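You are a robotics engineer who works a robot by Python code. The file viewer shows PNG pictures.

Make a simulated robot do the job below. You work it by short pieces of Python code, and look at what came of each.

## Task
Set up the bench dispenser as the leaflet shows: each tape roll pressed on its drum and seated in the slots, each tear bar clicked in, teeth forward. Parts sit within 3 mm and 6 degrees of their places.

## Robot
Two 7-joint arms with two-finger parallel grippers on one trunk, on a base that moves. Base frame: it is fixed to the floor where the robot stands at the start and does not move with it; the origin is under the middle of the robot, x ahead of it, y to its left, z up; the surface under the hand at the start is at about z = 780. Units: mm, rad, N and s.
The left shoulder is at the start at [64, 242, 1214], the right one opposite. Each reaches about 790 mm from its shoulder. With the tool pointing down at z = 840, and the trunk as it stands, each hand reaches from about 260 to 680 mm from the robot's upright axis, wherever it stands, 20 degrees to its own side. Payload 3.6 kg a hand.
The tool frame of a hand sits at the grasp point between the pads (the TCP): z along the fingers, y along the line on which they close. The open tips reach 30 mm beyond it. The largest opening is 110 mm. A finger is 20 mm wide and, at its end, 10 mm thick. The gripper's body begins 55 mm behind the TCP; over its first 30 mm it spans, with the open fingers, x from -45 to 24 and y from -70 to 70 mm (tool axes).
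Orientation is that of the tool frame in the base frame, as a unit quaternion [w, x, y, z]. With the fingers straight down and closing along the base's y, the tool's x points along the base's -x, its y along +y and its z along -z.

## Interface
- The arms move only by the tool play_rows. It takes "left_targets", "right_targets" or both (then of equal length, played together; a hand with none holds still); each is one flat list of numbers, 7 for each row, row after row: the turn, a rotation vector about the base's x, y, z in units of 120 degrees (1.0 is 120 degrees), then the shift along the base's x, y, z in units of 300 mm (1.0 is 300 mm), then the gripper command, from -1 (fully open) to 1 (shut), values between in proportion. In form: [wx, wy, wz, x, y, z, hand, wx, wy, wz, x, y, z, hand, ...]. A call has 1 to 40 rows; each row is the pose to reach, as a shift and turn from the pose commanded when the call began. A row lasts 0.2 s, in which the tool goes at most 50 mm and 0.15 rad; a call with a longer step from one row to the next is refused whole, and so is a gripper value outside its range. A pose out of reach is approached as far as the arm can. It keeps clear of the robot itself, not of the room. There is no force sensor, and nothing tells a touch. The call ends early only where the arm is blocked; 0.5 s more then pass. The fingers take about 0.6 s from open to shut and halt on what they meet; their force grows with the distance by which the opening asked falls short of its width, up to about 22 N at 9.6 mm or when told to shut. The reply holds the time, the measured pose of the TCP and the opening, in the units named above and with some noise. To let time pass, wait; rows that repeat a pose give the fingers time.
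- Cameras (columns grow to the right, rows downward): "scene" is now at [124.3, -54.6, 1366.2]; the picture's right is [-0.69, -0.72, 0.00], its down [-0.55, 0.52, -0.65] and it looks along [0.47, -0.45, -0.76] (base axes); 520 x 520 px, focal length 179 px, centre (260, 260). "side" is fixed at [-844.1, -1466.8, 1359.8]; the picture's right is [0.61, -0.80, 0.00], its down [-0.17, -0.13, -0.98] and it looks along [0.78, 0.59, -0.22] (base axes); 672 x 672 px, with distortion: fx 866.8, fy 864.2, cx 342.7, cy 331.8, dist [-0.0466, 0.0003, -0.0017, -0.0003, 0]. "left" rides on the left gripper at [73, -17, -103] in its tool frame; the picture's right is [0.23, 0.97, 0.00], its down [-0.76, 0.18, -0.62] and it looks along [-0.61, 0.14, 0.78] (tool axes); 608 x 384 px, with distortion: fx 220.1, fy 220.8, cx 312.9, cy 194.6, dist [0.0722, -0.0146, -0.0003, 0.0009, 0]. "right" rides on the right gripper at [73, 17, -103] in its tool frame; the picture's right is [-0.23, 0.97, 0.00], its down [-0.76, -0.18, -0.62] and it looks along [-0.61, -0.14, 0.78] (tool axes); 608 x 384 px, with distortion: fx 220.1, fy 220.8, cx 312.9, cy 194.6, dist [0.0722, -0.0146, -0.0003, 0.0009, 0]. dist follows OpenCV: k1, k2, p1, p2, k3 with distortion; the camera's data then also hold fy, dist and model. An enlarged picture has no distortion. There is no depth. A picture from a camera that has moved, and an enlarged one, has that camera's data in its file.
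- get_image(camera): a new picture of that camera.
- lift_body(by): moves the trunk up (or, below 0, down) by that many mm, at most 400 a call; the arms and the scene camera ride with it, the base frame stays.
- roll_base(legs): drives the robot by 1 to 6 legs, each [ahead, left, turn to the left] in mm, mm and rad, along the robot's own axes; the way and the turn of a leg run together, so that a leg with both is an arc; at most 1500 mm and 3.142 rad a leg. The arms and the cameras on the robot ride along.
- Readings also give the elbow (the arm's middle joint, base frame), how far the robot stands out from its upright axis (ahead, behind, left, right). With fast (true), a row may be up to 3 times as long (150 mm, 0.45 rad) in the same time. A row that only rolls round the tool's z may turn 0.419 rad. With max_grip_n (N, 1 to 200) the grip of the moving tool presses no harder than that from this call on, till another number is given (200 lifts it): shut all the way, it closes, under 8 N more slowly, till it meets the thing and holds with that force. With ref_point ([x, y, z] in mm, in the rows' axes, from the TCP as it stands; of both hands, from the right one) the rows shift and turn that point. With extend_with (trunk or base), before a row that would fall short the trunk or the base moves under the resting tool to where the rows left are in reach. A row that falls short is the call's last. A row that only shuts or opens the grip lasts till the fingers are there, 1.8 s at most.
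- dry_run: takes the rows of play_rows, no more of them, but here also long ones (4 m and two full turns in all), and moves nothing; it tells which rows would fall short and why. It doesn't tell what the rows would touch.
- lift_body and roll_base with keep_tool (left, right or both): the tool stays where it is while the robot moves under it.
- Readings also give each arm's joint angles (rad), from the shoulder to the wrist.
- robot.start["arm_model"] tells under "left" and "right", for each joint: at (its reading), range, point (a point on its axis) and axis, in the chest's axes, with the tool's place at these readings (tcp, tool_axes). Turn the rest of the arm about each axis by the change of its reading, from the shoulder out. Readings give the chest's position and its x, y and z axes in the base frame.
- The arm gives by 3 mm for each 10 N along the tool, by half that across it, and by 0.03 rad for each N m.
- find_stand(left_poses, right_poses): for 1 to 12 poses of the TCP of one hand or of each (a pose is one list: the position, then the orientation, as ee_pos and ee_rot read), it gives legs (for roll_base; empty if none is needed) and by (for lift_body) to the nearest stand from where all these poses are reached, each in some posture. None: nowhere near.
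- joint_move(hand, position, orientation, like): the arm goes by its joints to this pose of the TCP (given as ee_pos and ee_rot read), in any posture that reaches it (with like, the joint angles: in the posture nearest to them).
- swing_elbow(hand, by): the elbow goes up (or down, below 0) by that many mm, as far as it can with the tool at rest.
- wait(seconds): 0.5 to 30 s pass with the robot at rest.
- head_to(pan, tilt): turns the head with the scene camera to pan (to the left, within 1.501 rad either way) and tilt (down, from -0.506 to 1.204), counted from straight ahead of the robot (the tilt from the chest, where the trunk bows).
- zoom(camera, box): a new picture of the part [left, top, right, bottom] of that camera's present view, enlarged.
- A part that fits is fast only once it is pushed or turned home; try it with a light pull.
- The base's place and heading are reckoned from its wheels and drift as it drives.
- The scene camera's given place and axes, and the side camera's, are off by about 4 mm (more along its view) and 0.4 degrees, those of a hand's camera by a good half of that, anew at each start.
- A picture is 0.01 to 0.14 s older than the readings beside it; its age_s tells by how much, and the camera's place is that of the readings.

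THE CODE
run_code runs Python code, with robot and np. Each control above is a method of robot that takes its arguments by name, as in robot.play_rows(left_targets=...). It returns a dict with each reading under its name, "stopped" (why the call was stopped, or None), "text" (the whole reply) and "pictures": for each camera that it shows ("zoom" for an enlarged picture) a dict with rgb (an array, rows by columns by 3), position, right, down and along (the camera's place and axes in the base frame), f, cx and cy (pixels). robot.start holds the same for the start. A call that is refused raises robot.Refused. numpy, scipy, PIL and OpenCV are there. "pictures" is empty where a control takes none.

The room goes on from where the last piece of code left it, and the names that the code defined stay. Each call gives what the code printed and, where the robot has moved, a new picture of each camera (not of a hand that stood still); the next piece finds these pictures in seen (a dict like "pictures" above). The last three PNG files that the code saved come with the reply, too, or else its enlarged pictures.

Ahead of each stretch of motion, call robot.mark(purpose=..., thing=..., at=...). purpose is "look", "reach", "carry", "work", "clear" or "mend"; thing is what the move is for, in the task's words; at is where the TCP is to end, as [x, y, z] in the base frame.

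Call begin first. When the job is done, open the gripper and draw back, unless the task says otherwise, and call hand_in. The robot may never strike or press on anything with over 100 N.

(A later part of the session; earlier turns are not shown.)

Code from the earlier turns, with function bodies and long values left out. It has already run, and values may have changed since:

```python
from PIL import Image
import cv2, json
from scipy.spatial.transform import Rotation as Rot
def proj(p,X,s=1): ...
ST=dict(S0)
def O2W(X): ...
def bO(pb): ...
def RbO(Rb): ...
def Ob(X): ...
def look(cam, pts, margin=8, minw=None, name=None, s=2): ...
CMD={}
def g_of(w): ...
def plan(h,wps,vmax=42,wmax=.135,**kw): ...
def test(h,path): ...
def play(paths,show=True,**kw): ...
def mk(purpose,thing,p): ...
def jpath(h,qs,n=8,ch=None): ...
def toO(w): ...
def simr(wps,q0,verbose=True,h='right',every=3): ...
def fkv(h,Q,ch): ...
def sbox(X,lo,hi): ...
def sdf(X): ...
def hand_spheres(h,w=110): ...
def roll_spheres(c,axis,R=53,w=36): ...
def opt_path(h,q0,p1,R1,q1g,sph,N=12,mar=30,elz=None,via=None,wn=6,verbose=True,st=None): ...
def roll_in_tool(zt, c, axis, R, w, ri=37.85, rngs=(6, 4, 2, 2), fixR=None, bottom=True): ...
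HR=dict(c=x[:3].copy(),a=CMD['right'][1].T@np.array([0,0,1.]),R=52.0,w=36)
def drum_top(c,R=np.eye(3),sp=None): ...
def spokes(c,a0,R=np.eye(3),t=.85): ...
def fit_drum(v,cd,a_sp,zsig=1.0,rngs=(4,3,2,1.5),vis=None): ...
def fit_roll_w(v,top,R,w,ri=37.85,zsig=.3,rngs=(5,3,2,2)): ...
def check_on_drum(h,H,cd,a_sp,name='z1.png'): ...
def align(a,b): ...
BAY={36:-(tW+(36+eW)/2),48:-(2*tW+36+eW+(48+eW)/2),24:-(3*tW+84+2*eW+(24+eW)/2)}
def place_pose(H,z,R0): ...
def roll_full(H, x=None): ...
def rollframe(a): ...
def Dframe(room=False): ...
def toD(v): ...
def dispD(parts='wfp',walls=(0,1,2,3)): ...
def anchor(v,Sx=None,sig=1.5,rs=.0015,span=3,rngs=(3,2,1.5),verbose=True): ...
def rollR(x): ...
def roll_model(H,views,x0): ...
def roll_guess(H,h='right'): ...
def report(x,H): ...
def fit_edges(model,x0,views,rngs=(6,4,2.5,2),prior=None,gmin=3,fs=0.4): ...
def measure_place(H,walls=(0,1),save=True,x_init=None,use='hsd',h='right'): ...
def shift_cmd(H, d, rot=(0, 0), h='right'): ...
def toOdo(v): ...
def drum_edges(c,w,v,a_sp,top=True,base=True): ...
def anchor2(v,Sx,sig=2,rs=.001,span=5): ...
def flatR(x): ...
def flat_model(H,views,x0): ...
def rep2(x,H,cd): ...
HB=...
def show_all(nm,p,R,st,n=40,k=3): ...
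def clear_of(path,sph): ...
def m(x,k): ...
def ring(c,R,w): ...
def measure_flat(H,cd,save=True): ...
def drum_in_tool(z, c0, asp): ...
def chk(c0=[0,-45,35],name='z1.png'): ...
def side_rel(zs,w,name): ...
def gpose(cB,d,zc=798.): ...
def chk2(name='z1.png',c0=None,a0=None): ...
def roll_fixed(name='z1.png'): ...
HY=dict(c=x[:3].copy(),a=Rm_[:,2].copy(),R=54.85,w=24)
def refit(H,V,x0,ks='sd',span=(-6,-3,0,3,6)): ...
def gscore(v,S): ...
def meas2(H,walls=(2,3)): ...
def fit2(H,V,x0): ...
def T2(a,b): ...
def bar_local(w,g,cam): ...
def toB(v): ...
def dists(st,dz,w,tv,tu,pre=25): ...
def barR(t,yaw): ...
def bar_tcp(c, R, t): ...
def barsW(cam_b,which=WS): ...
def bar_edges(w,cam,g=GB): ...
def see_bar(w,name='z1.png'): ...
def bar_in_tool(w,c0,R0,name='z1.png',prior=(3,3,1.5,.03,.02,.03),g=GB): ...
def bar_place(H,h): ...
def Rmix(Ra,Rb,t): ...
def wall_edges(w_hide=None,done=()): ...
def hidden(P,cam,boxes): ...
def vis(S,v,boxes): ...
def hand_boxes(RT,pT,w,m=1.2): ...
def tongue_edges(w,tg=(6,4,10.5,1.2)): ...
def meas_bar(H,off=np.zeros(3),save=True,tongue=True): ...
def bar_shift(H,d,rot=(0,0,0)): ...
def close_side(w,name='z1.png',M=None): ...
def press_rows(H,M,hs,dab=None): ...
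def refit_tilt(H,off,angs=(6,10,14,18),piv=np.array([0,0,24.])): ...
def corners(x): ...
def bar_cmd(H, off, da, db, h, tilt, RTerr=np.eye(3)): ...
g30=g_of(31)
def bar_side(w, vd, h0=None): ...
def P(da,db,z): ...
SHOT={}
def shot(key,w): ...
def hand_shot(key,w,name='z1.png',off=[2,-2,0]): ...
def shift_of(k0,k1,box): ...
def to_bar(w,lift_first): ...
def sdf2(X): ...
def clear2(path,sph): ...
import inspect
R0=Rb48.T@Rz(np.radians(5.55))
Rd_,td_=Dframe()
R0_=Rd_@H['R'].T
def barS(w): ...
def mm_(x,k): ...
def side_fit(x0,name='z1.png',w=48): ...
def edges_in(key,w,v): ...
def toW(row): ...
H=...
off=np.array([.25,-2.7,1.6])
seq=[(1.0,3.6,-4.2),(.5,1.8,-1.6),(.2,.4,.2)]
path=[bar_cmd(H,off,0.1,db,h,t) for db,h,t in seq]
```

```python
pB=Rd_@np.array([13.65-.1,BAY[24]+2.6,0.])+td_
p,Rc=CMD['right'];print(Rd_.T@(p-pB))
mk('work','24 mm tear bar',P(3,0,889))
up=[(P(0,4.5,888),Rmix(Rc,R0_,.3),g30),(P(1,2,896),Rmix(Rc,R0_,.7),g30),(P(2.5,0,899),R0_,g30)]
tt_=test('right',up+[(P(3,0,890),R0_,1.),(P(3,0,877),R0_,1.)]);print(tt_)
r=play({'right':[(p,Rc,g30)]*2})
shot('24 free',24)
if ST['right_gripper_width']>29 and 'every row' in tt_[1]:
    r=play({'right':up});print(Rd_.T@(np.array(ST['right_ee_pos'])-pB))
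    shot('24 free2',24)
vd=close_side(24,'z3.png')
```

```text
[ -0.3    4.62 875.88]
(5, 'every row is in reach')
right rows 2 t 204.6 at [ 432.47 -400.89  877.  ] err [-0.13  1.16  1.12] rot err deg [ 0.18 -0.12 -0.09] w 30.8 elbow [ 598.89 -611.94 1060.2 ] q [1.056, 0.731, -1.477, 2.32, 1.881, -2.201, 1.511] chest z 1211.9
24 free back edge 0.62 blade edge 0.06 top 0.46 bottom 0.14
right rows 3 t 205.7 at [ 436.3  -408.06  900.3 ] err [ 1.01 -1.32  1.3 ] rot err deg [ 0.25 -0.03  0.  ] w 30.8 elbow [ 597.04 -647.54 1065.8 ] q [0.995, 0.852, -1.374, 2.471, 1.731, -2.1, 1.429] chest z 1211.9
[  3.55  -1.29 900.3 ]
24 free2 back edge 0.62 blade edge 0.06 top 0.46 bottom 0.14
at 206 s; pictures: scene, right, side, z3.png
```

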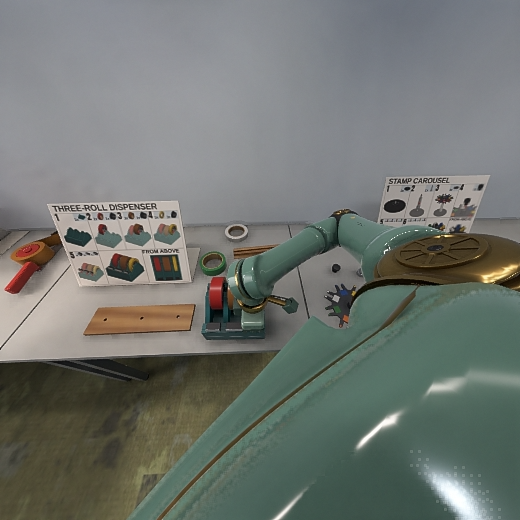

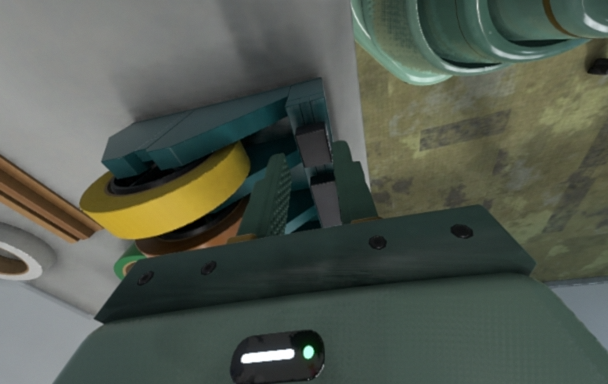

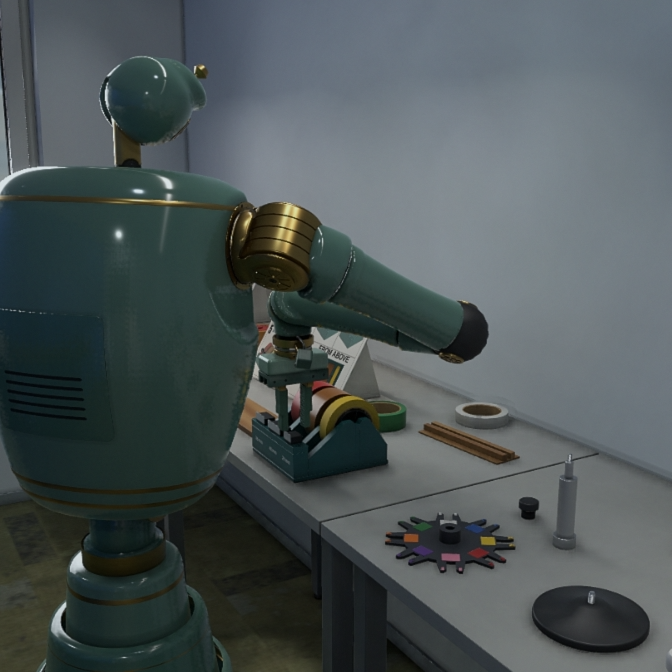

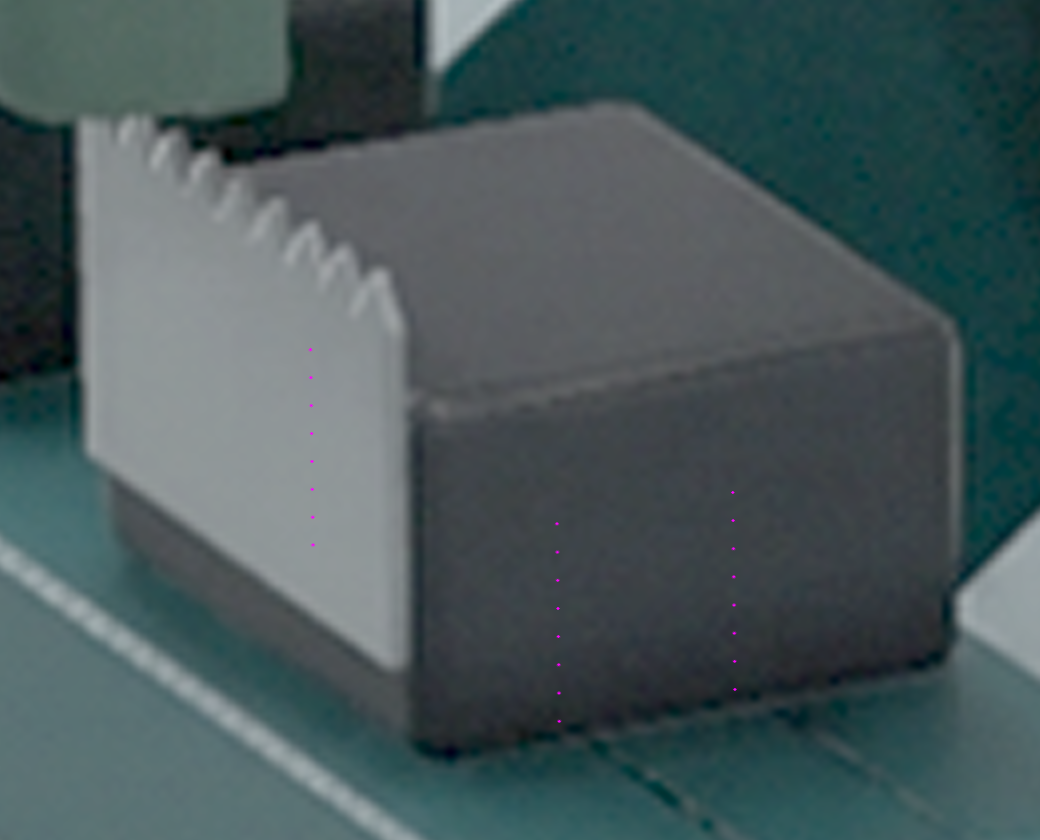

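```python
c_,R_=bar_in_tool(24,np.array([0,3.,55.]),R0,prior=(3,3,1.,.004,.004,.004))
if 2<c_[1]<5 and abs(c_[0])<3:
    r=play({'right':[(P(2.5,0,899),R0_,1.)]*2})
    if ST['right_gripper_width']<3:
        r=play({'right':[(P(2.5,.5,z),R0_,1.) for z in(893,888,882,878,877,877)]})
        print(Rd_.T@(np.array(ST['right_ee_pos'])-pB))
        shot('24 pressed',24);vd=close_side(24,'z3.png')
```

```text
bar in tool [ 1.02  3.04 54.35] [-0.17  0.03 -0.11] (np.float64(0.03835962763331046), np.float64(0.9901960784313726), 918)
right rows 2 t 206.4 at [ 436.63 -407.81  899.8 ] err [ 1.34 -1.07  0.8 ] rot err deg [ 0.19 -0.13  0.  ] w 0.0 elbow [ 596.62 -644.78 1068.6 ] q [0.995, 0.85, -1.374, 2.47, 1.731, -2.1, 1.428] chest z 1211.9
right rows 6 t 207.7 at [ 435.38 -406.17  890.1 ] err [ 0.08  0.08 13.1 ] rot err deg [ 0.16 -0.38  0.16] w 0.0 elbow [ 592.12 -645.95 1059.7 ] q [0.949, 0.841, -1.36, 2.445, 1.691, -2.101, 1.401] chest z 1213.2
[  2.58   0.58 890.1 ]
24 pressed back edge 0.60 blade edge 0.04 top -2.40 bottom 0.12
at 208 s; pictures: scene, right, side, z1.png, z3.png
```

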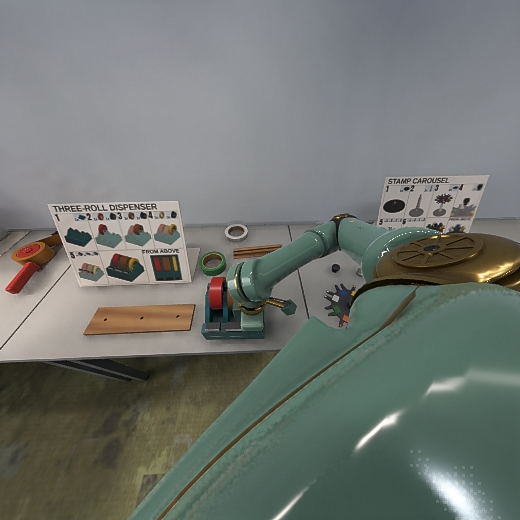

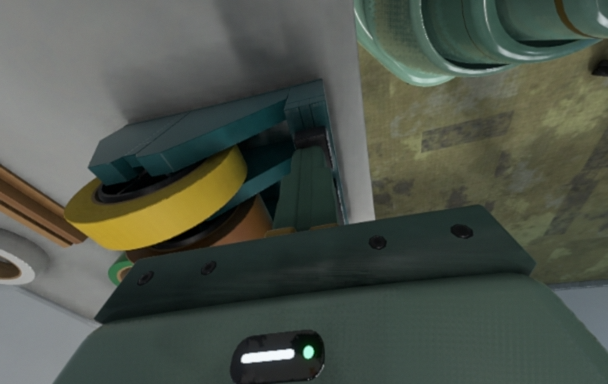

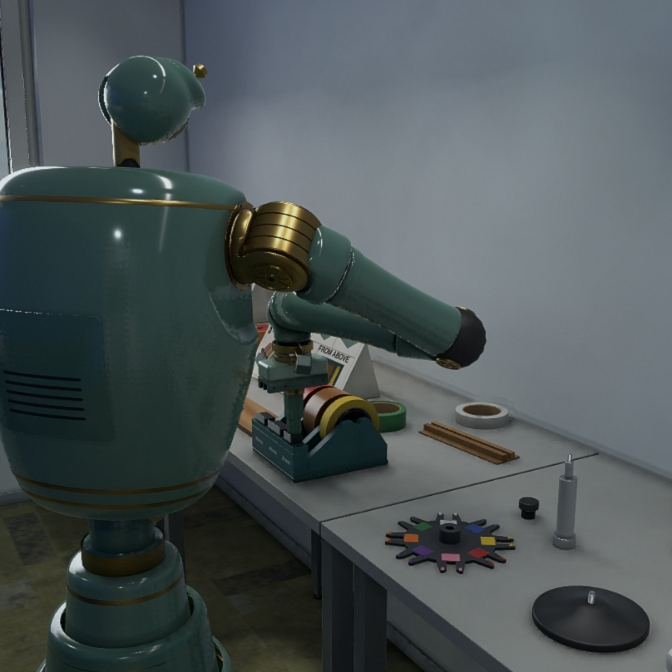

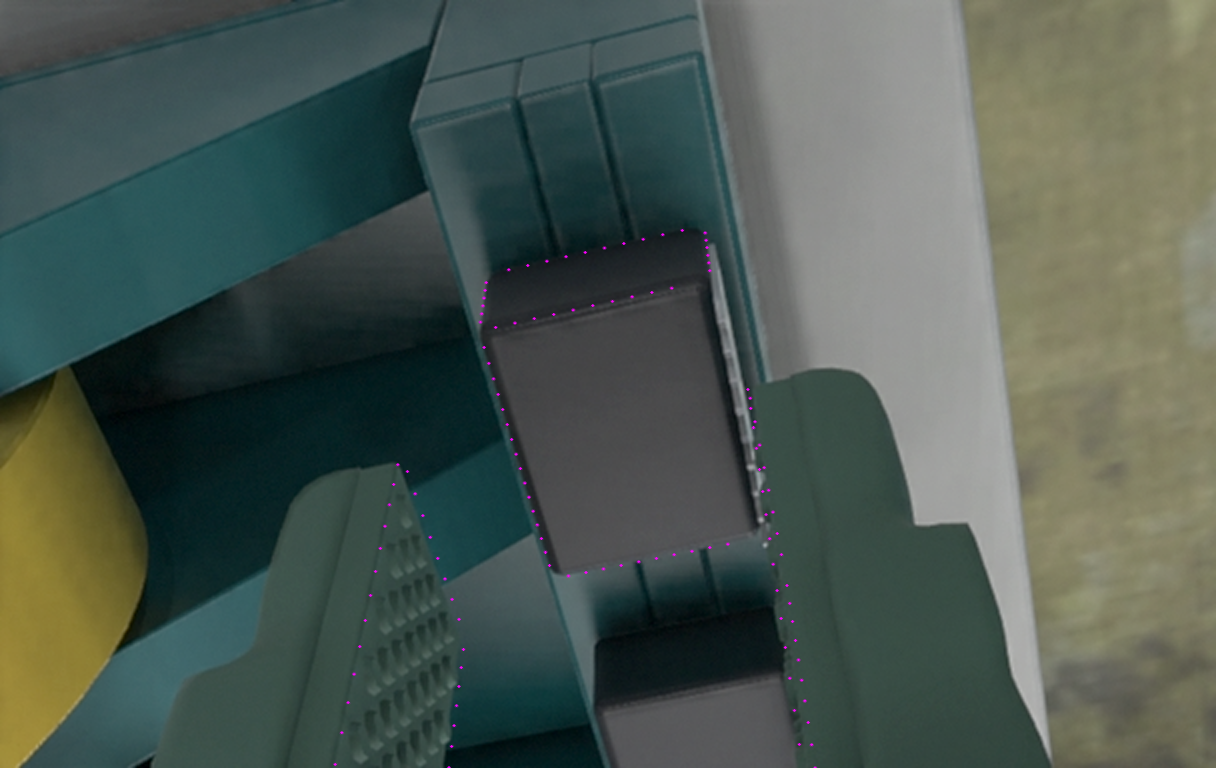

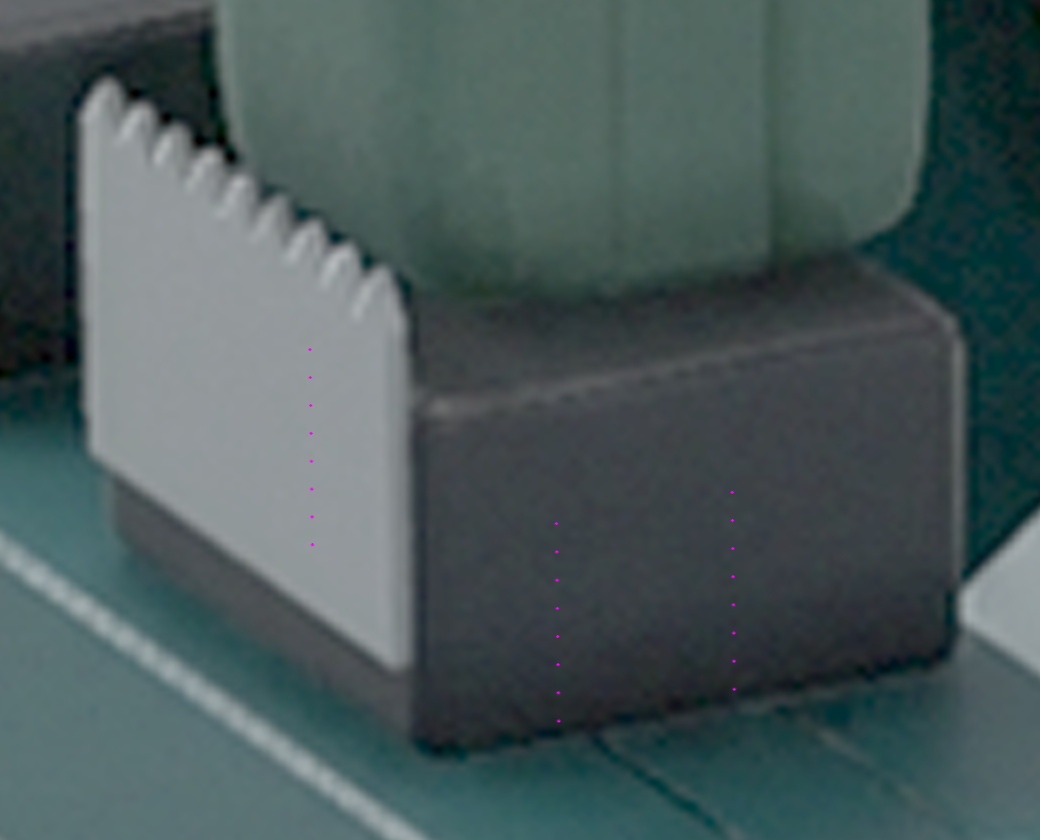

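```python
mk('clear','24 mm tear bar',P(2.5,.5,899))
r=play({'right':[(P(2.5,.5,z),R0_,1.) for z in(883,890,899)]})
shot('24 after',24)
v=SHOT['geo',24];c=proj(v,[13.65,BAY[24]-13,851.])[0].astype(int);bx=(c[0]-40,c[1]-15,c[0]+45,c[1]+25)
cw_=proj(v,[0,-181,835.])[0].astype(int);bw=(cw_[0]-22,cw_[1]-18,cw_[0]+22,cw_[1]+18)
print(shift_of('24 free2','24 after',bx),shift_of('24 free2','24 after',bw))
for w in(36,48,24): print(w,edges_in('24 after',w,v))
vd=close_side(24,'z3.png')
```

```text
right rows 3 t 208.7 at [ 434.01 -406.54  899.6 ] err [-1.28 -0.29  0.6 ] rot err deg [ 0.19 -0.13  0.  ] w 0.0 elbow [ 594.85 -644.45 1061.8 ] q [0.986, 0.843, -1.365, 2.468, 1.737, -2.114, 1.435] chest z 1212.4
24 after back edge 0.60 blade edge 0.06 top 0.46 bottom 0.14
[0. 0.] [0. 0.]
36 {'back': np.float64(0.04), 'blade': np.float64(-0.48), 'left': np.float64(0.34), 'low': np.float64(0.96)}
48 {'back': np.float64(0.14), 'blade': np.float64(-0.78), 'left': np.float64(0.28), 'low': np.float64(1.08)}
24 {'back': np.float64(0.74), 'blade': np.float64(0.06), 'left': np.float64(0.56), 'low': np.float64(0.94)}
at 209 s; pictures: scene, right, side, z3.png
```

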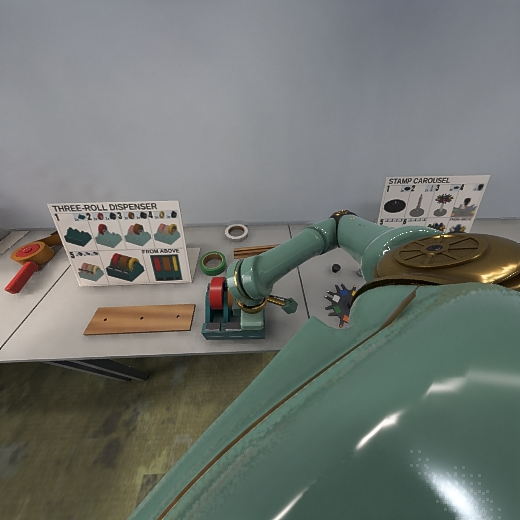

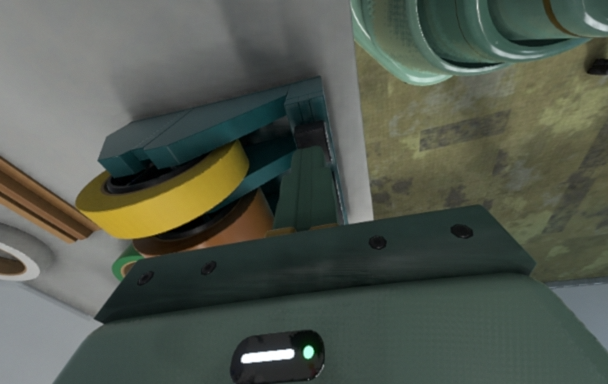

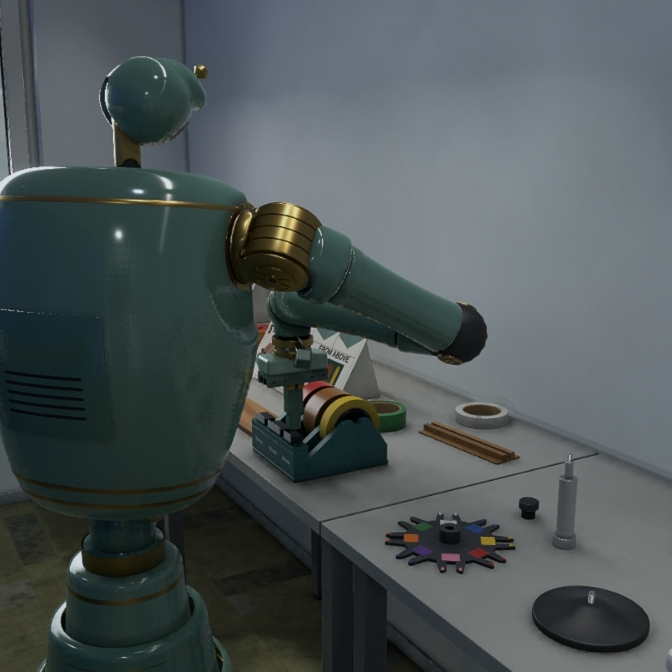

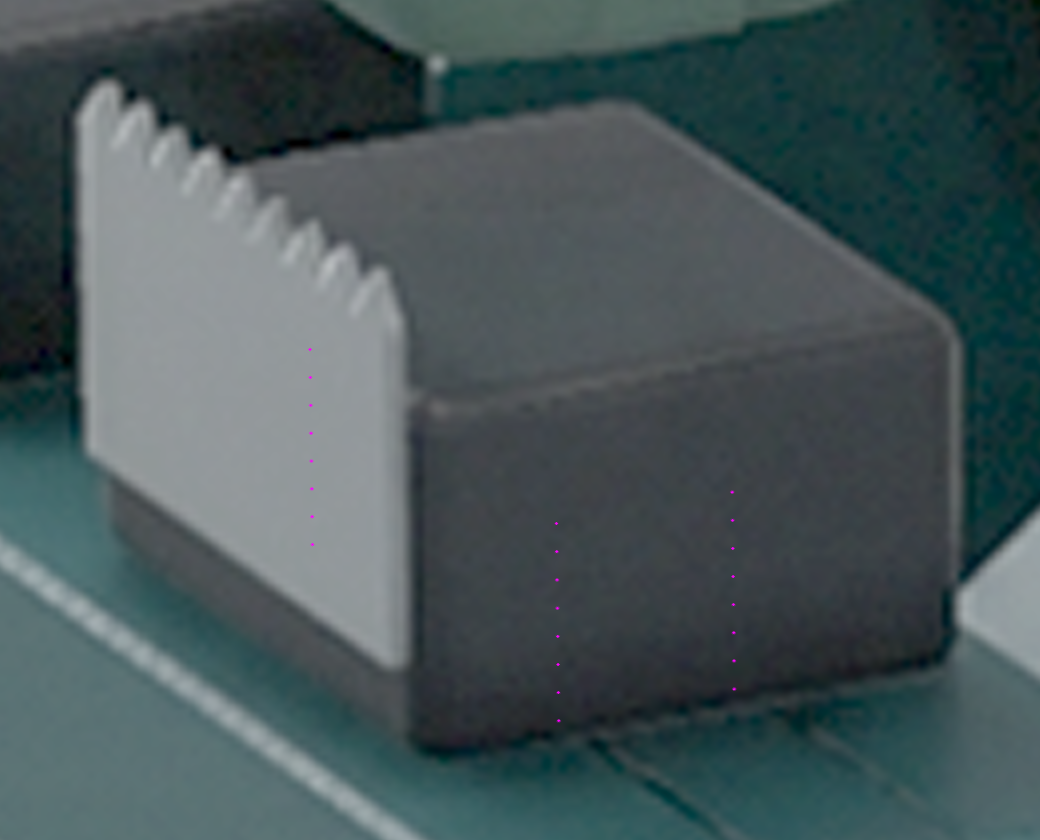

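```python
mk('work','24 mm tear bar',P(-4,.5,881))
r=play({'right':[(P(0,.5,899),R0_,g_of(38)),(P(-4,.5,899),R0_,g_of(38))]})
if ST['right_gripper_width']>36:
    r=play({'right':[(P(-4,.5,889),R0_,g_of(38)),(P(-4,.5,881),R0_,g_of(38))]})
    shot('24 C0',24)
    r=play({'right':[(P(-4,.5,881),R0_,g_of(24))]*4},max_grip_n=2)
    shot('24 C1',24)
    print(shift_of('24 after','24 C0',bx),shift_of('24 C0','24 C1',bx),shift_of('24 C0','24 C1',bw))
    hand_shot('24 C1',24,'z1.png',off=[0,-2.6,1])
```

```text
right rows 2 t 209.4 at [ 428.37 -406.56  900.2 ] err [-0.43 -0.48  1.2 ] rot err deg [ 0.19 -0.13  0.  ] w 37.9 elbow [ 599.03 -643.54 1062.  ] q [0.993, 0.826, -1.381, 2.475, 1.74, -2.124, 1.468] chest z 1212.5
right rows 2 t 210.2 at [ 427.58 -406.25  882.5 ] err [-1.22 -0.17  1.5 ] rot err deg [ 0.13 -0.22  0.  ] w 37.9 elbow [ 589.36 -645.61 1053.1 ] q [0.937, 0.826, -1.384, 2.443, 1.658, -2.093, 1.417] chest z 1212.5
24 C0 back edge 0.60 blade edge 0.04 top 0.46 bottom 0.22
right rows 4 t 212.0 at [ 430.85 -405.5   881.9 ] err [2.05 0.58 0.9 ] rot err deg [ 0.09 -0.06 -0.09] w 26.1 elbow [ 590.46 -646.66 1052.9 ] q [0.939, 0.827, -1.384, 2.442, 1.66, -2.093, 1.415] chest z 1212.5
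24 C1 back edge 0.58 blade edge 0.04 top 0.46 bottom 0.22
[0. 0.] [-0. -0.] [0. 0.]
at 212 s; pictures: scene, right, side, z1.png
```

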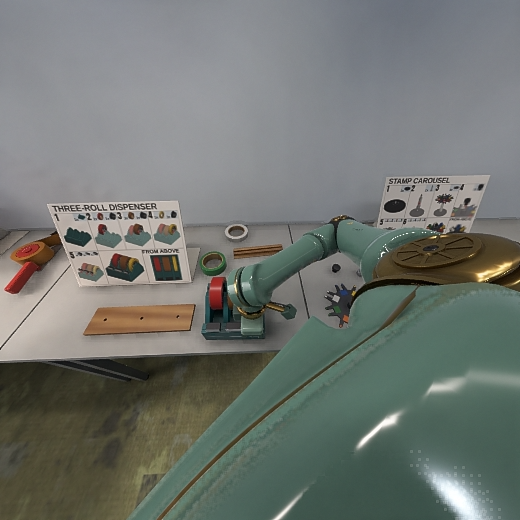

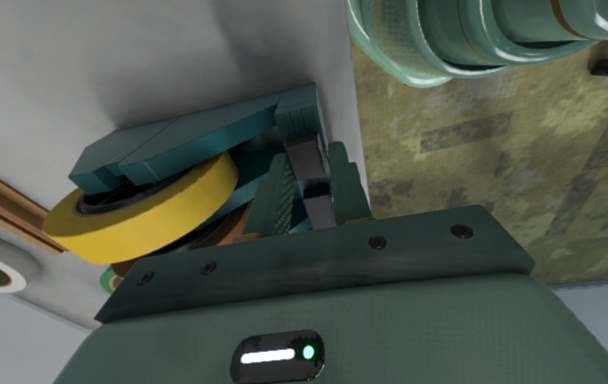

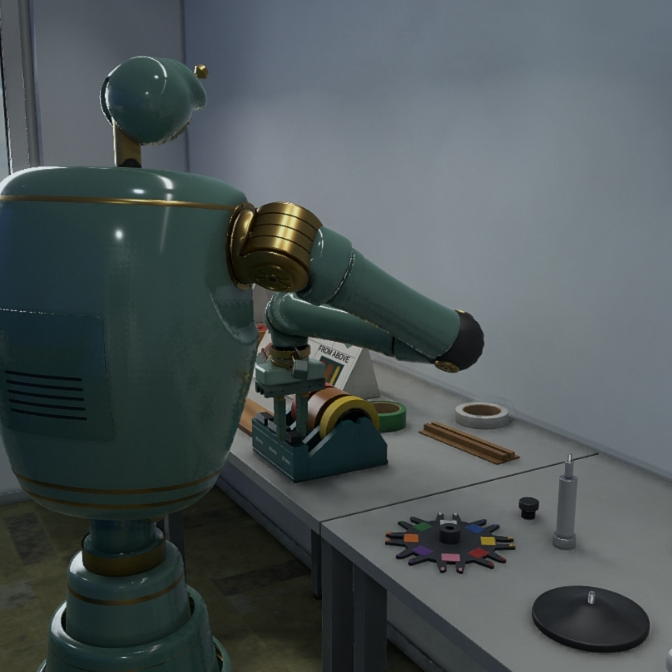

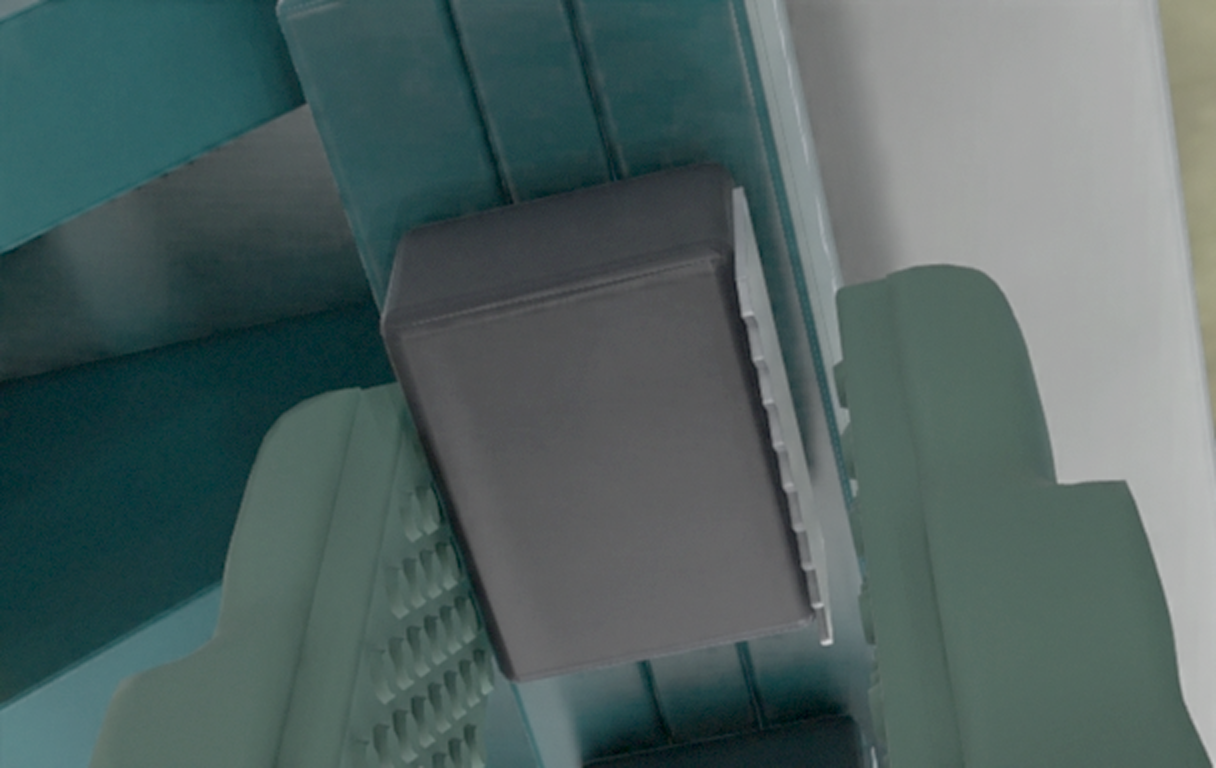

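```python
r=play({'right':[(P(0,.5,881),R0_,g_of(24)),(P(4,.5,881),R0_,g_of(24))]})
shot('24 D1',24)
print(shift_of('24 C1','24 D1',bx),shift_of('24 after','24 D1',bx),shift_of('24 C0','24 D1',bw))
hand_shot('24 D1',24,'z1.png',off=[0,-2.6,1])
```

```text
right rows 2 t 213.0 at [ 434.35 -406.83  881.3 ] err [-2.44 -0.54  0.3 ] rot err deg [0.1  0.35 0.  ] w 27.0 elbow [ 590.34 -652.47 1056.9 ] q [0.93, 0.845, -1.367, 2.428, 1.656, -2.066, 1.37] chest z 1212.5
24 D1 back edge 0.60 blade edge 0.06 top 0.46 bottom 0.16
[0. 0.] [0. 0.] [0. 0.]
at 213 s; pictures: scene, right, side, z1.png
```

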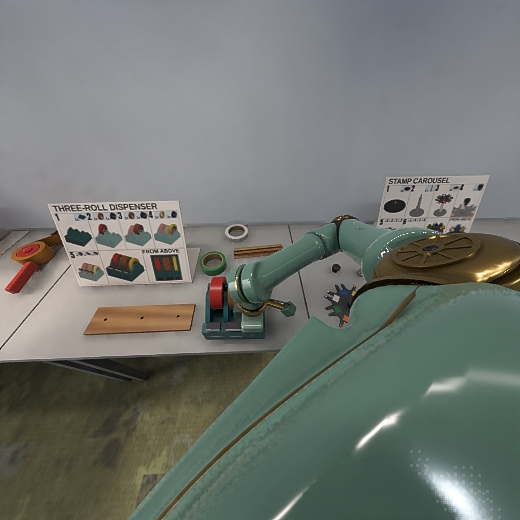

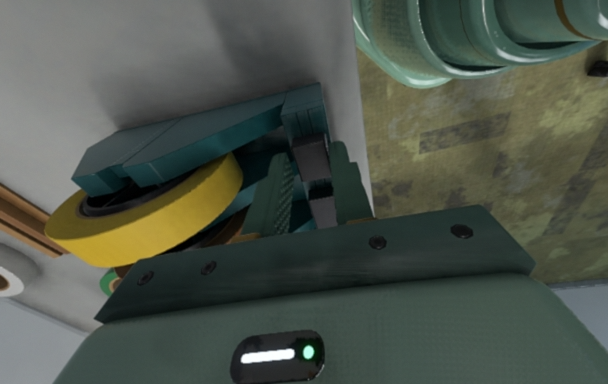

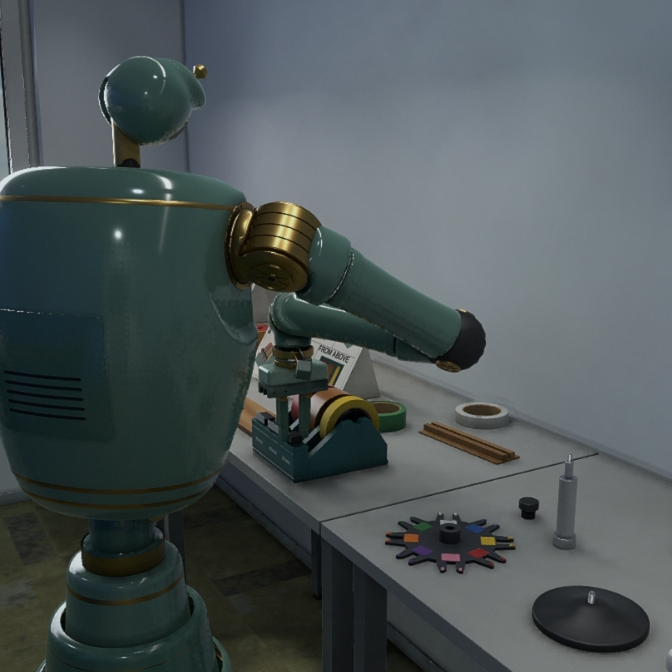

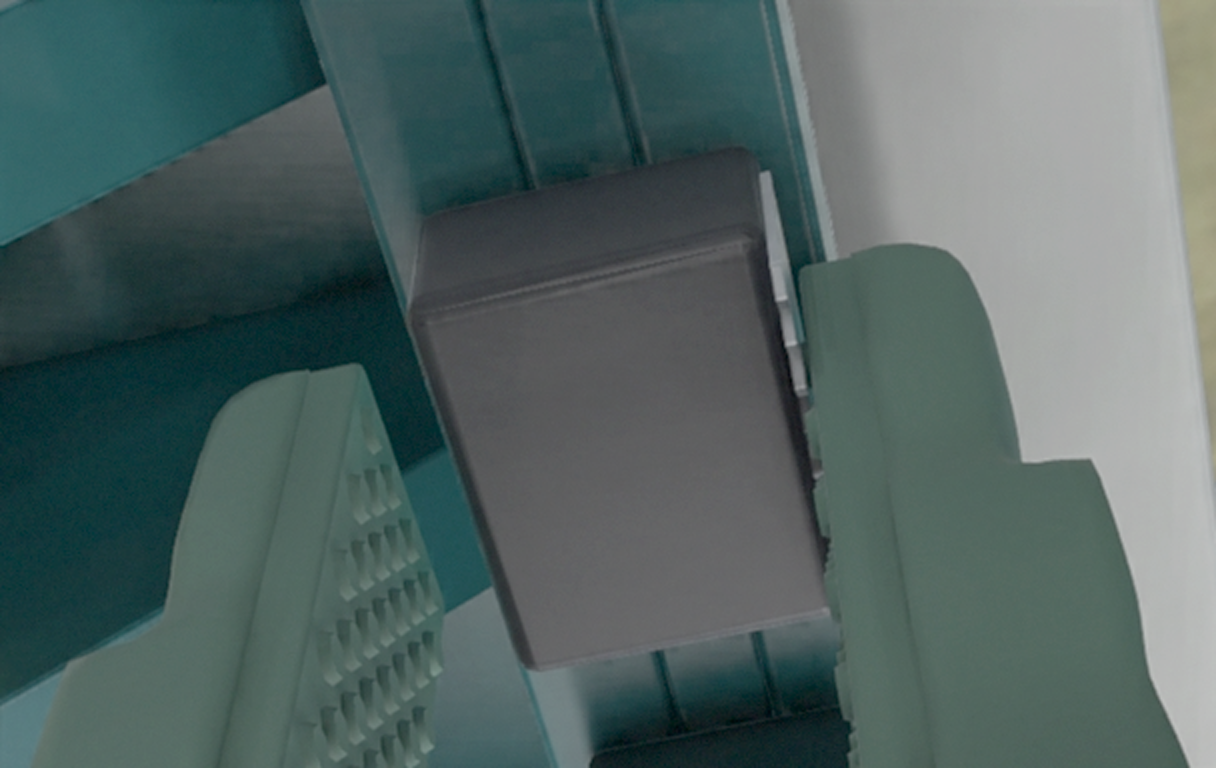

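```python
DONE=[36,48,24]
pF=np.array([545.,-570,1010]);Rv_=RbO(np.eye(3)).T@R0_
mk('clear','24 mm tear bar',bO(pF))
r=play({'right':[(P(.5,.5,881),R0_,g_of(50))]*2},max_grip_n=200)
p0=Ob(CMD['right'][0])
wps=[(p0+[1,0,28],Rv_,g_of(55)),(p0+[28,-8,72],Rv_,g_of(80)),(np.array([505,-480,995]),Rv_,-1.),(pF,Rv_,-1.)]
path=plan('right',toO(wps));tt_=test('right',path);print(tt_,clear2(path,hand_spheres('right',70)))
q=simr(wps,ST['right_joint angles'],every=3)
if 'every row' in tt_[1] and ST['right_gripper_width']>45: r=play({'right':path})
```

```text
right rows 2 t 213.5 at [ 434.93 -406.91  881.8 ] err [ 1.64 -0.71  0.8 ] rot err deg [-0.09  0.06 -0.09] w 50.3 elbow [ 589.73 -651.54 1059.  ] q [0.935, 0.84, -1.374, 2.431, 1.658, -2.079, 1.386] chest z 1212.5
(8, 'right hand would fall short: row 3, 4, 5, 6, 7, 8 (row 3: joint 4 at its end (1 is at the shoulder); short by 20.0 mm and 0.0 rad; the last pose is in reach with the trunk moved by 50.0 mm; with extend_with the robot looks for a place from which the rows are in reach)') [5, 11, 23, 39, 63, 93, 125, 148]
[ 434. -406.  906.] [ 0. -0. -1.] [ 1.01  0.84 -1.37  2.48  1.77 -2.12  1.46] e 0 wr [ 434. -406. 1096.] el [ 600. -642. 1070.] lf 347 to 97
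[ 472. -423.  965.] [ 0.  0. -1.] [ 1.17  0.99 -1.26  2.49  2.03 -2.13  1.38] e 9 wr [ 480. -418. 1152.] el [ 615. -672. 1121.] lf 346 to 138
[ 505. -481.  995.] [ 0.  0. -1.] [ 1.15  1.31 -1.12  2.49  2.11 -2.02  1.1 ] e 29 wr [ 534. -475. 1181.] el [ 590. -759. 1167.] lf 363 to 182
[ 536. -547. 1009.] [ 0.  0. -1.] [ 1.11  1.68 -1.07  2.49  2.09 -1.78  0.65] e 31 wr [ 565. -551. 1198.] el [ 529. -836. 1228.] lf 412 to 192
[ 545. -570. 1010.] [ 0.  0. -1.] [ 1.12  1.8  -1.1   2.49  2.07 -1.69  0.5 ] e 27 wr [ 569. -576. 1200.] el [ 504. -854. 1246.] lf 432 to 189
at 214 s; pictures: scene, right, side
```

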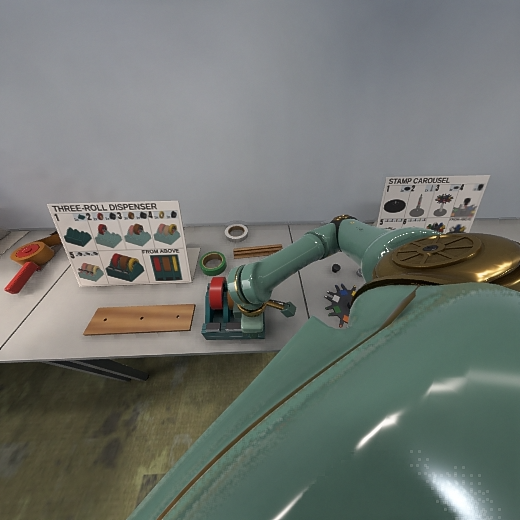

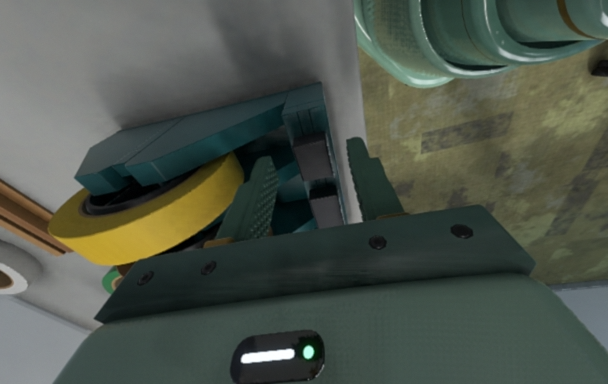

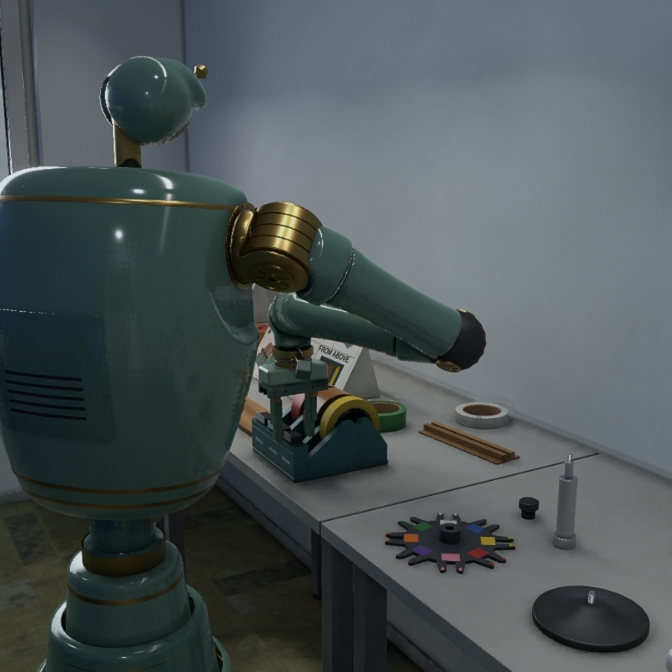

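```python
Rt_=lambda d:Rot.from_rotvec([np.radians(d),0,0]).as_matrix()@Rv_
pF=np.array([650.,-500,1020])
wps=[(p0+[1,1,26],Rt_(-2),g_of(50)),(p0+[22,8,68],Rt_(-8),g_of(52)),(np.array([525,-410,990]),Rt_(-10),g_of(85)),(pF,Rt_(-6),-1.)]
path=plan('right',toO(wps));tt_=test('right',path);cl_=clear2(path,hand_spheres('right',56));print(tt_,cl_)
q=simr(wps,ST['right_joint angles'],every=3)
if 'every row' in tt_[1] and min(cl_)>5:
    mk('clear','24 mm tear bar',bO(pF));r=play({'right':path})
```

```text
(9, 'every row is in reach') [11, 18, 27, 38, 54, 65, 76, 96, 113]
[ 434. -405.  906.] [ 0. -0. -1.] [ 1.04  0.82 -1.39  2.46  1.82 -2.15  1.48] e 0 wr [ 434. -399. 1096.] el [ 602. -634. 1071.] lf 343 to 98
[ 473. -400.  964.] [-0.  -0.1 -1. ] [ 1.31  0.83 -1.39  2.37  2.22 -2.26  1.51] e 0 wr [ 473. -371. 1152.] el [ 625. -616. 1128.] lf 327 to 142
[ 538. -414.  994.] [-0.  -0.2 -1. ] [ 1.38  0.97 -1.31  2.27  2.35 -2.32  1.3 ] e 0 wr [ 537. -382. 1182.] el [ 626. -656. 1155.] lf 301 to 189
[ 598. -450. 1013.] [-0.  -0.1 -1. ] [ 1.33  1.15 -1.18  2.19  2.36 -2.32  1.04] e 0 wr [ 598. -424. 1201.] el [ 613. -711. 1167.] lf 300 to 193
[ 650. -500. 1020.] [-0.  -0.1 -1. ] [ 1.24  1.33 -1.06  2.1   2.3  -2.23  0.71] e 0 wr [ 650. -480. 1209.] el [ 590. -762. 1179.] lf 323 to 195
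right rows 9 t 215.8 at [ 651.21 -498.31 1021.4 ] err [1.21 1.69 1.4 ] rot err deg [ 0.09  0.26 -0.3 ] w 107.8 elbow [ 590.94 -761.42 1178.  ] q [1.26, 1.328, -1.077, 2.094, 2.309, -2.238, 0.719] chest z 1213.0
at 216 s; pictures: scene, right, side
```

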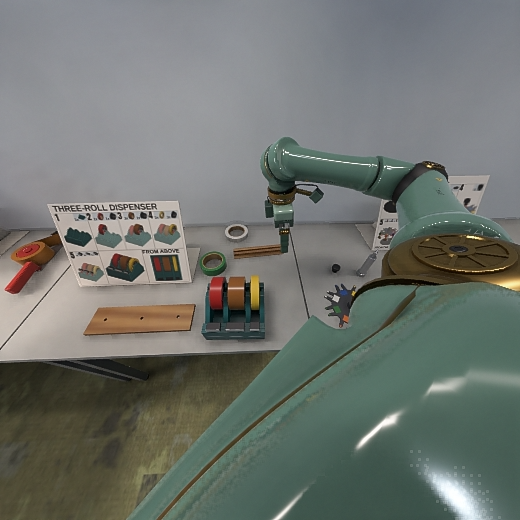

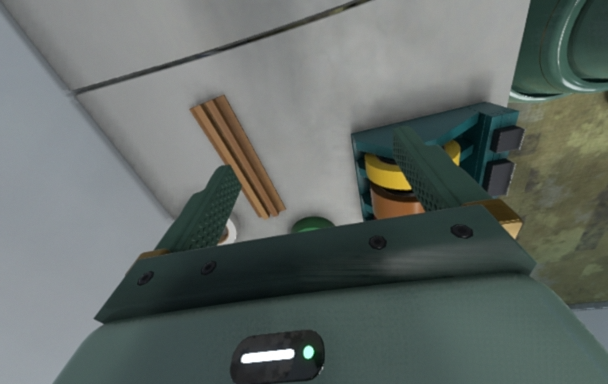

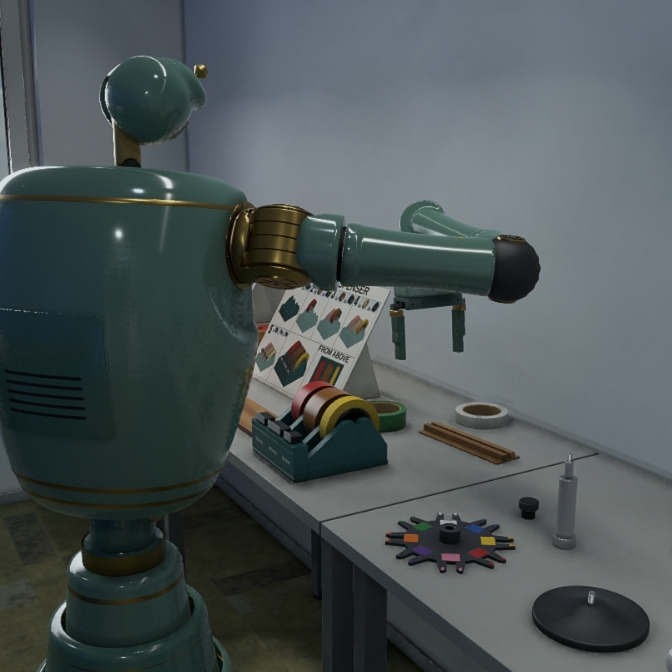

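```python
R,t=Dframe()
boxD=np.array([[a,b,z] for a in(-5,200) for b in(5,-186) for z in(778,910)])@R.T+t
zs_=look('scene',boxD,margin=2,name='z1.png');zd_=look('side',O2W(boxD),margin=4,name='z2.png')
rr_=robot.zoom(camera='scene',box=[45,175,195,325]);Image.fromarray(cv2.resize(rr_['pictures']['zoom']['rgb'],None,fx=2,fy=2,interpolation=cv2.INTER_CUBIC)).save('z3.png')
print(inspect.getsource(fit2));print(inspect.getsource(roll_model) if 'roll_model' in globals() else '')
print(HR,HB,HY)
```

```text
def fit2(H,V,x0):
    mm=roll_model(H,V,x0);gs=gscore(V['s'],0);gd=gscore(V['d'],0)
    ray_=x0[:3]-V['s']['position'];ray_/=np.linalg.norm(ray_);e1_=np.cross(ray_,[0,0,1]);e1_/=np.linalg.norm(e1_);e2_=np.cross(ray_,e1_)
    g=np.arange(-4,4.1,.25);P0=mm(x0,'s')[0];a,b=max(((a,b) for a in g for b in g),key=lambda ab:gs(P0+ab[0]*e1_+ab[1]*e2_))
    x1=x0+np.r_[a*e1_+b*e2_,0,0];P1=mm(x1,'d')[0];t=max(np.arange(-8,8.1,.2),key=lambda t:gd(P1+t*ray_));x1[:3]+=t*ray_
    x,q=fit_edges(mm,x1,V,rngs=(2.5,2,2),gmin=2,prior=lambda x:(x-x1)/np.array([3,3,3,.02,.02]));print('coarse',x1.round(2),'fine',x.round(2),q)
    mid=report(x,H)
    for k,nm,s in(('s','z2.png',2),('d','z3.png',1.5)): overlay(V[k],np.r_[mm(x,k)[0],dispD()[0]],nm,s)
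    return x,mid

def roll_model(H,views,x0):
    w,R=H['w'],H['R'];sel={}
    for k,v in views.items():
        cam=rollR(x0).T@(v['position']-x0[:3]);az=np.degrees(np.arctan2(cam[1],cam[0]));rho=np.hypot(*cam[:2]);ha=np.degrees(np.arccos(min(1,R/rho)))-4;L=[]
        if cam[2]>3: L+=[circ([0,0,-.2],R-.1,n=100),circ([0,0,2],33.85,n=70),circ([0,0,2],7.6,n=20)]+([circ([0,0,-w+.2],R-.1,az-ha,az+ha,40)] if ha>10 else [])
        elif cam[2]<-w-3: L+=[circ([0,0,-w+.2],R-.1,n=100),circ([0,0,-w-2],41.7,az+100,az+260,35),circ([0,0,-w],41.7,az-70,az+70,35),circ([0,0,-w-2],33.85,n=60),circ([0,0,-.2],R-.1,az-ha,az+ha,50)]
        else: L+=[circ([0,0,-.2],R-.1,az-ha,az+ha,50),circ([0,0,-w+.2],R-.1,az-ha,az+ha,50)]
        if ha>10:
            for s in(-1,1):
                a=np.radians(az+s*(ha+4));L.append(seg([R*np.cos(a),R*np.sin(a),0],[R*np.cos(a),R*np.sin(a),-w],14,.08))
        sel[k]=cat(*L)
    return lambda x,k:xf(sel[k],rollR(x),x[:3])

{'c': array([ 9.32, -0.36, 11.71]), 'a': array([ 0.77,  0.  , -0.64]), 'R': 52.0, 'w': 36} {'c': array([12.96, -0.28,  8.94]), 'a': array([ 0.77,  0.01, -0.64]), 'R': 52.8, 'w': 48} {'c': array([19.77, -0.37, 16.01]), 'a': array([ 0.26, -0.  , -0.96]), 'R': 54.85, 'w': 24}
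at 216 s; pictures: z1.png, z2.png, z3.png
```

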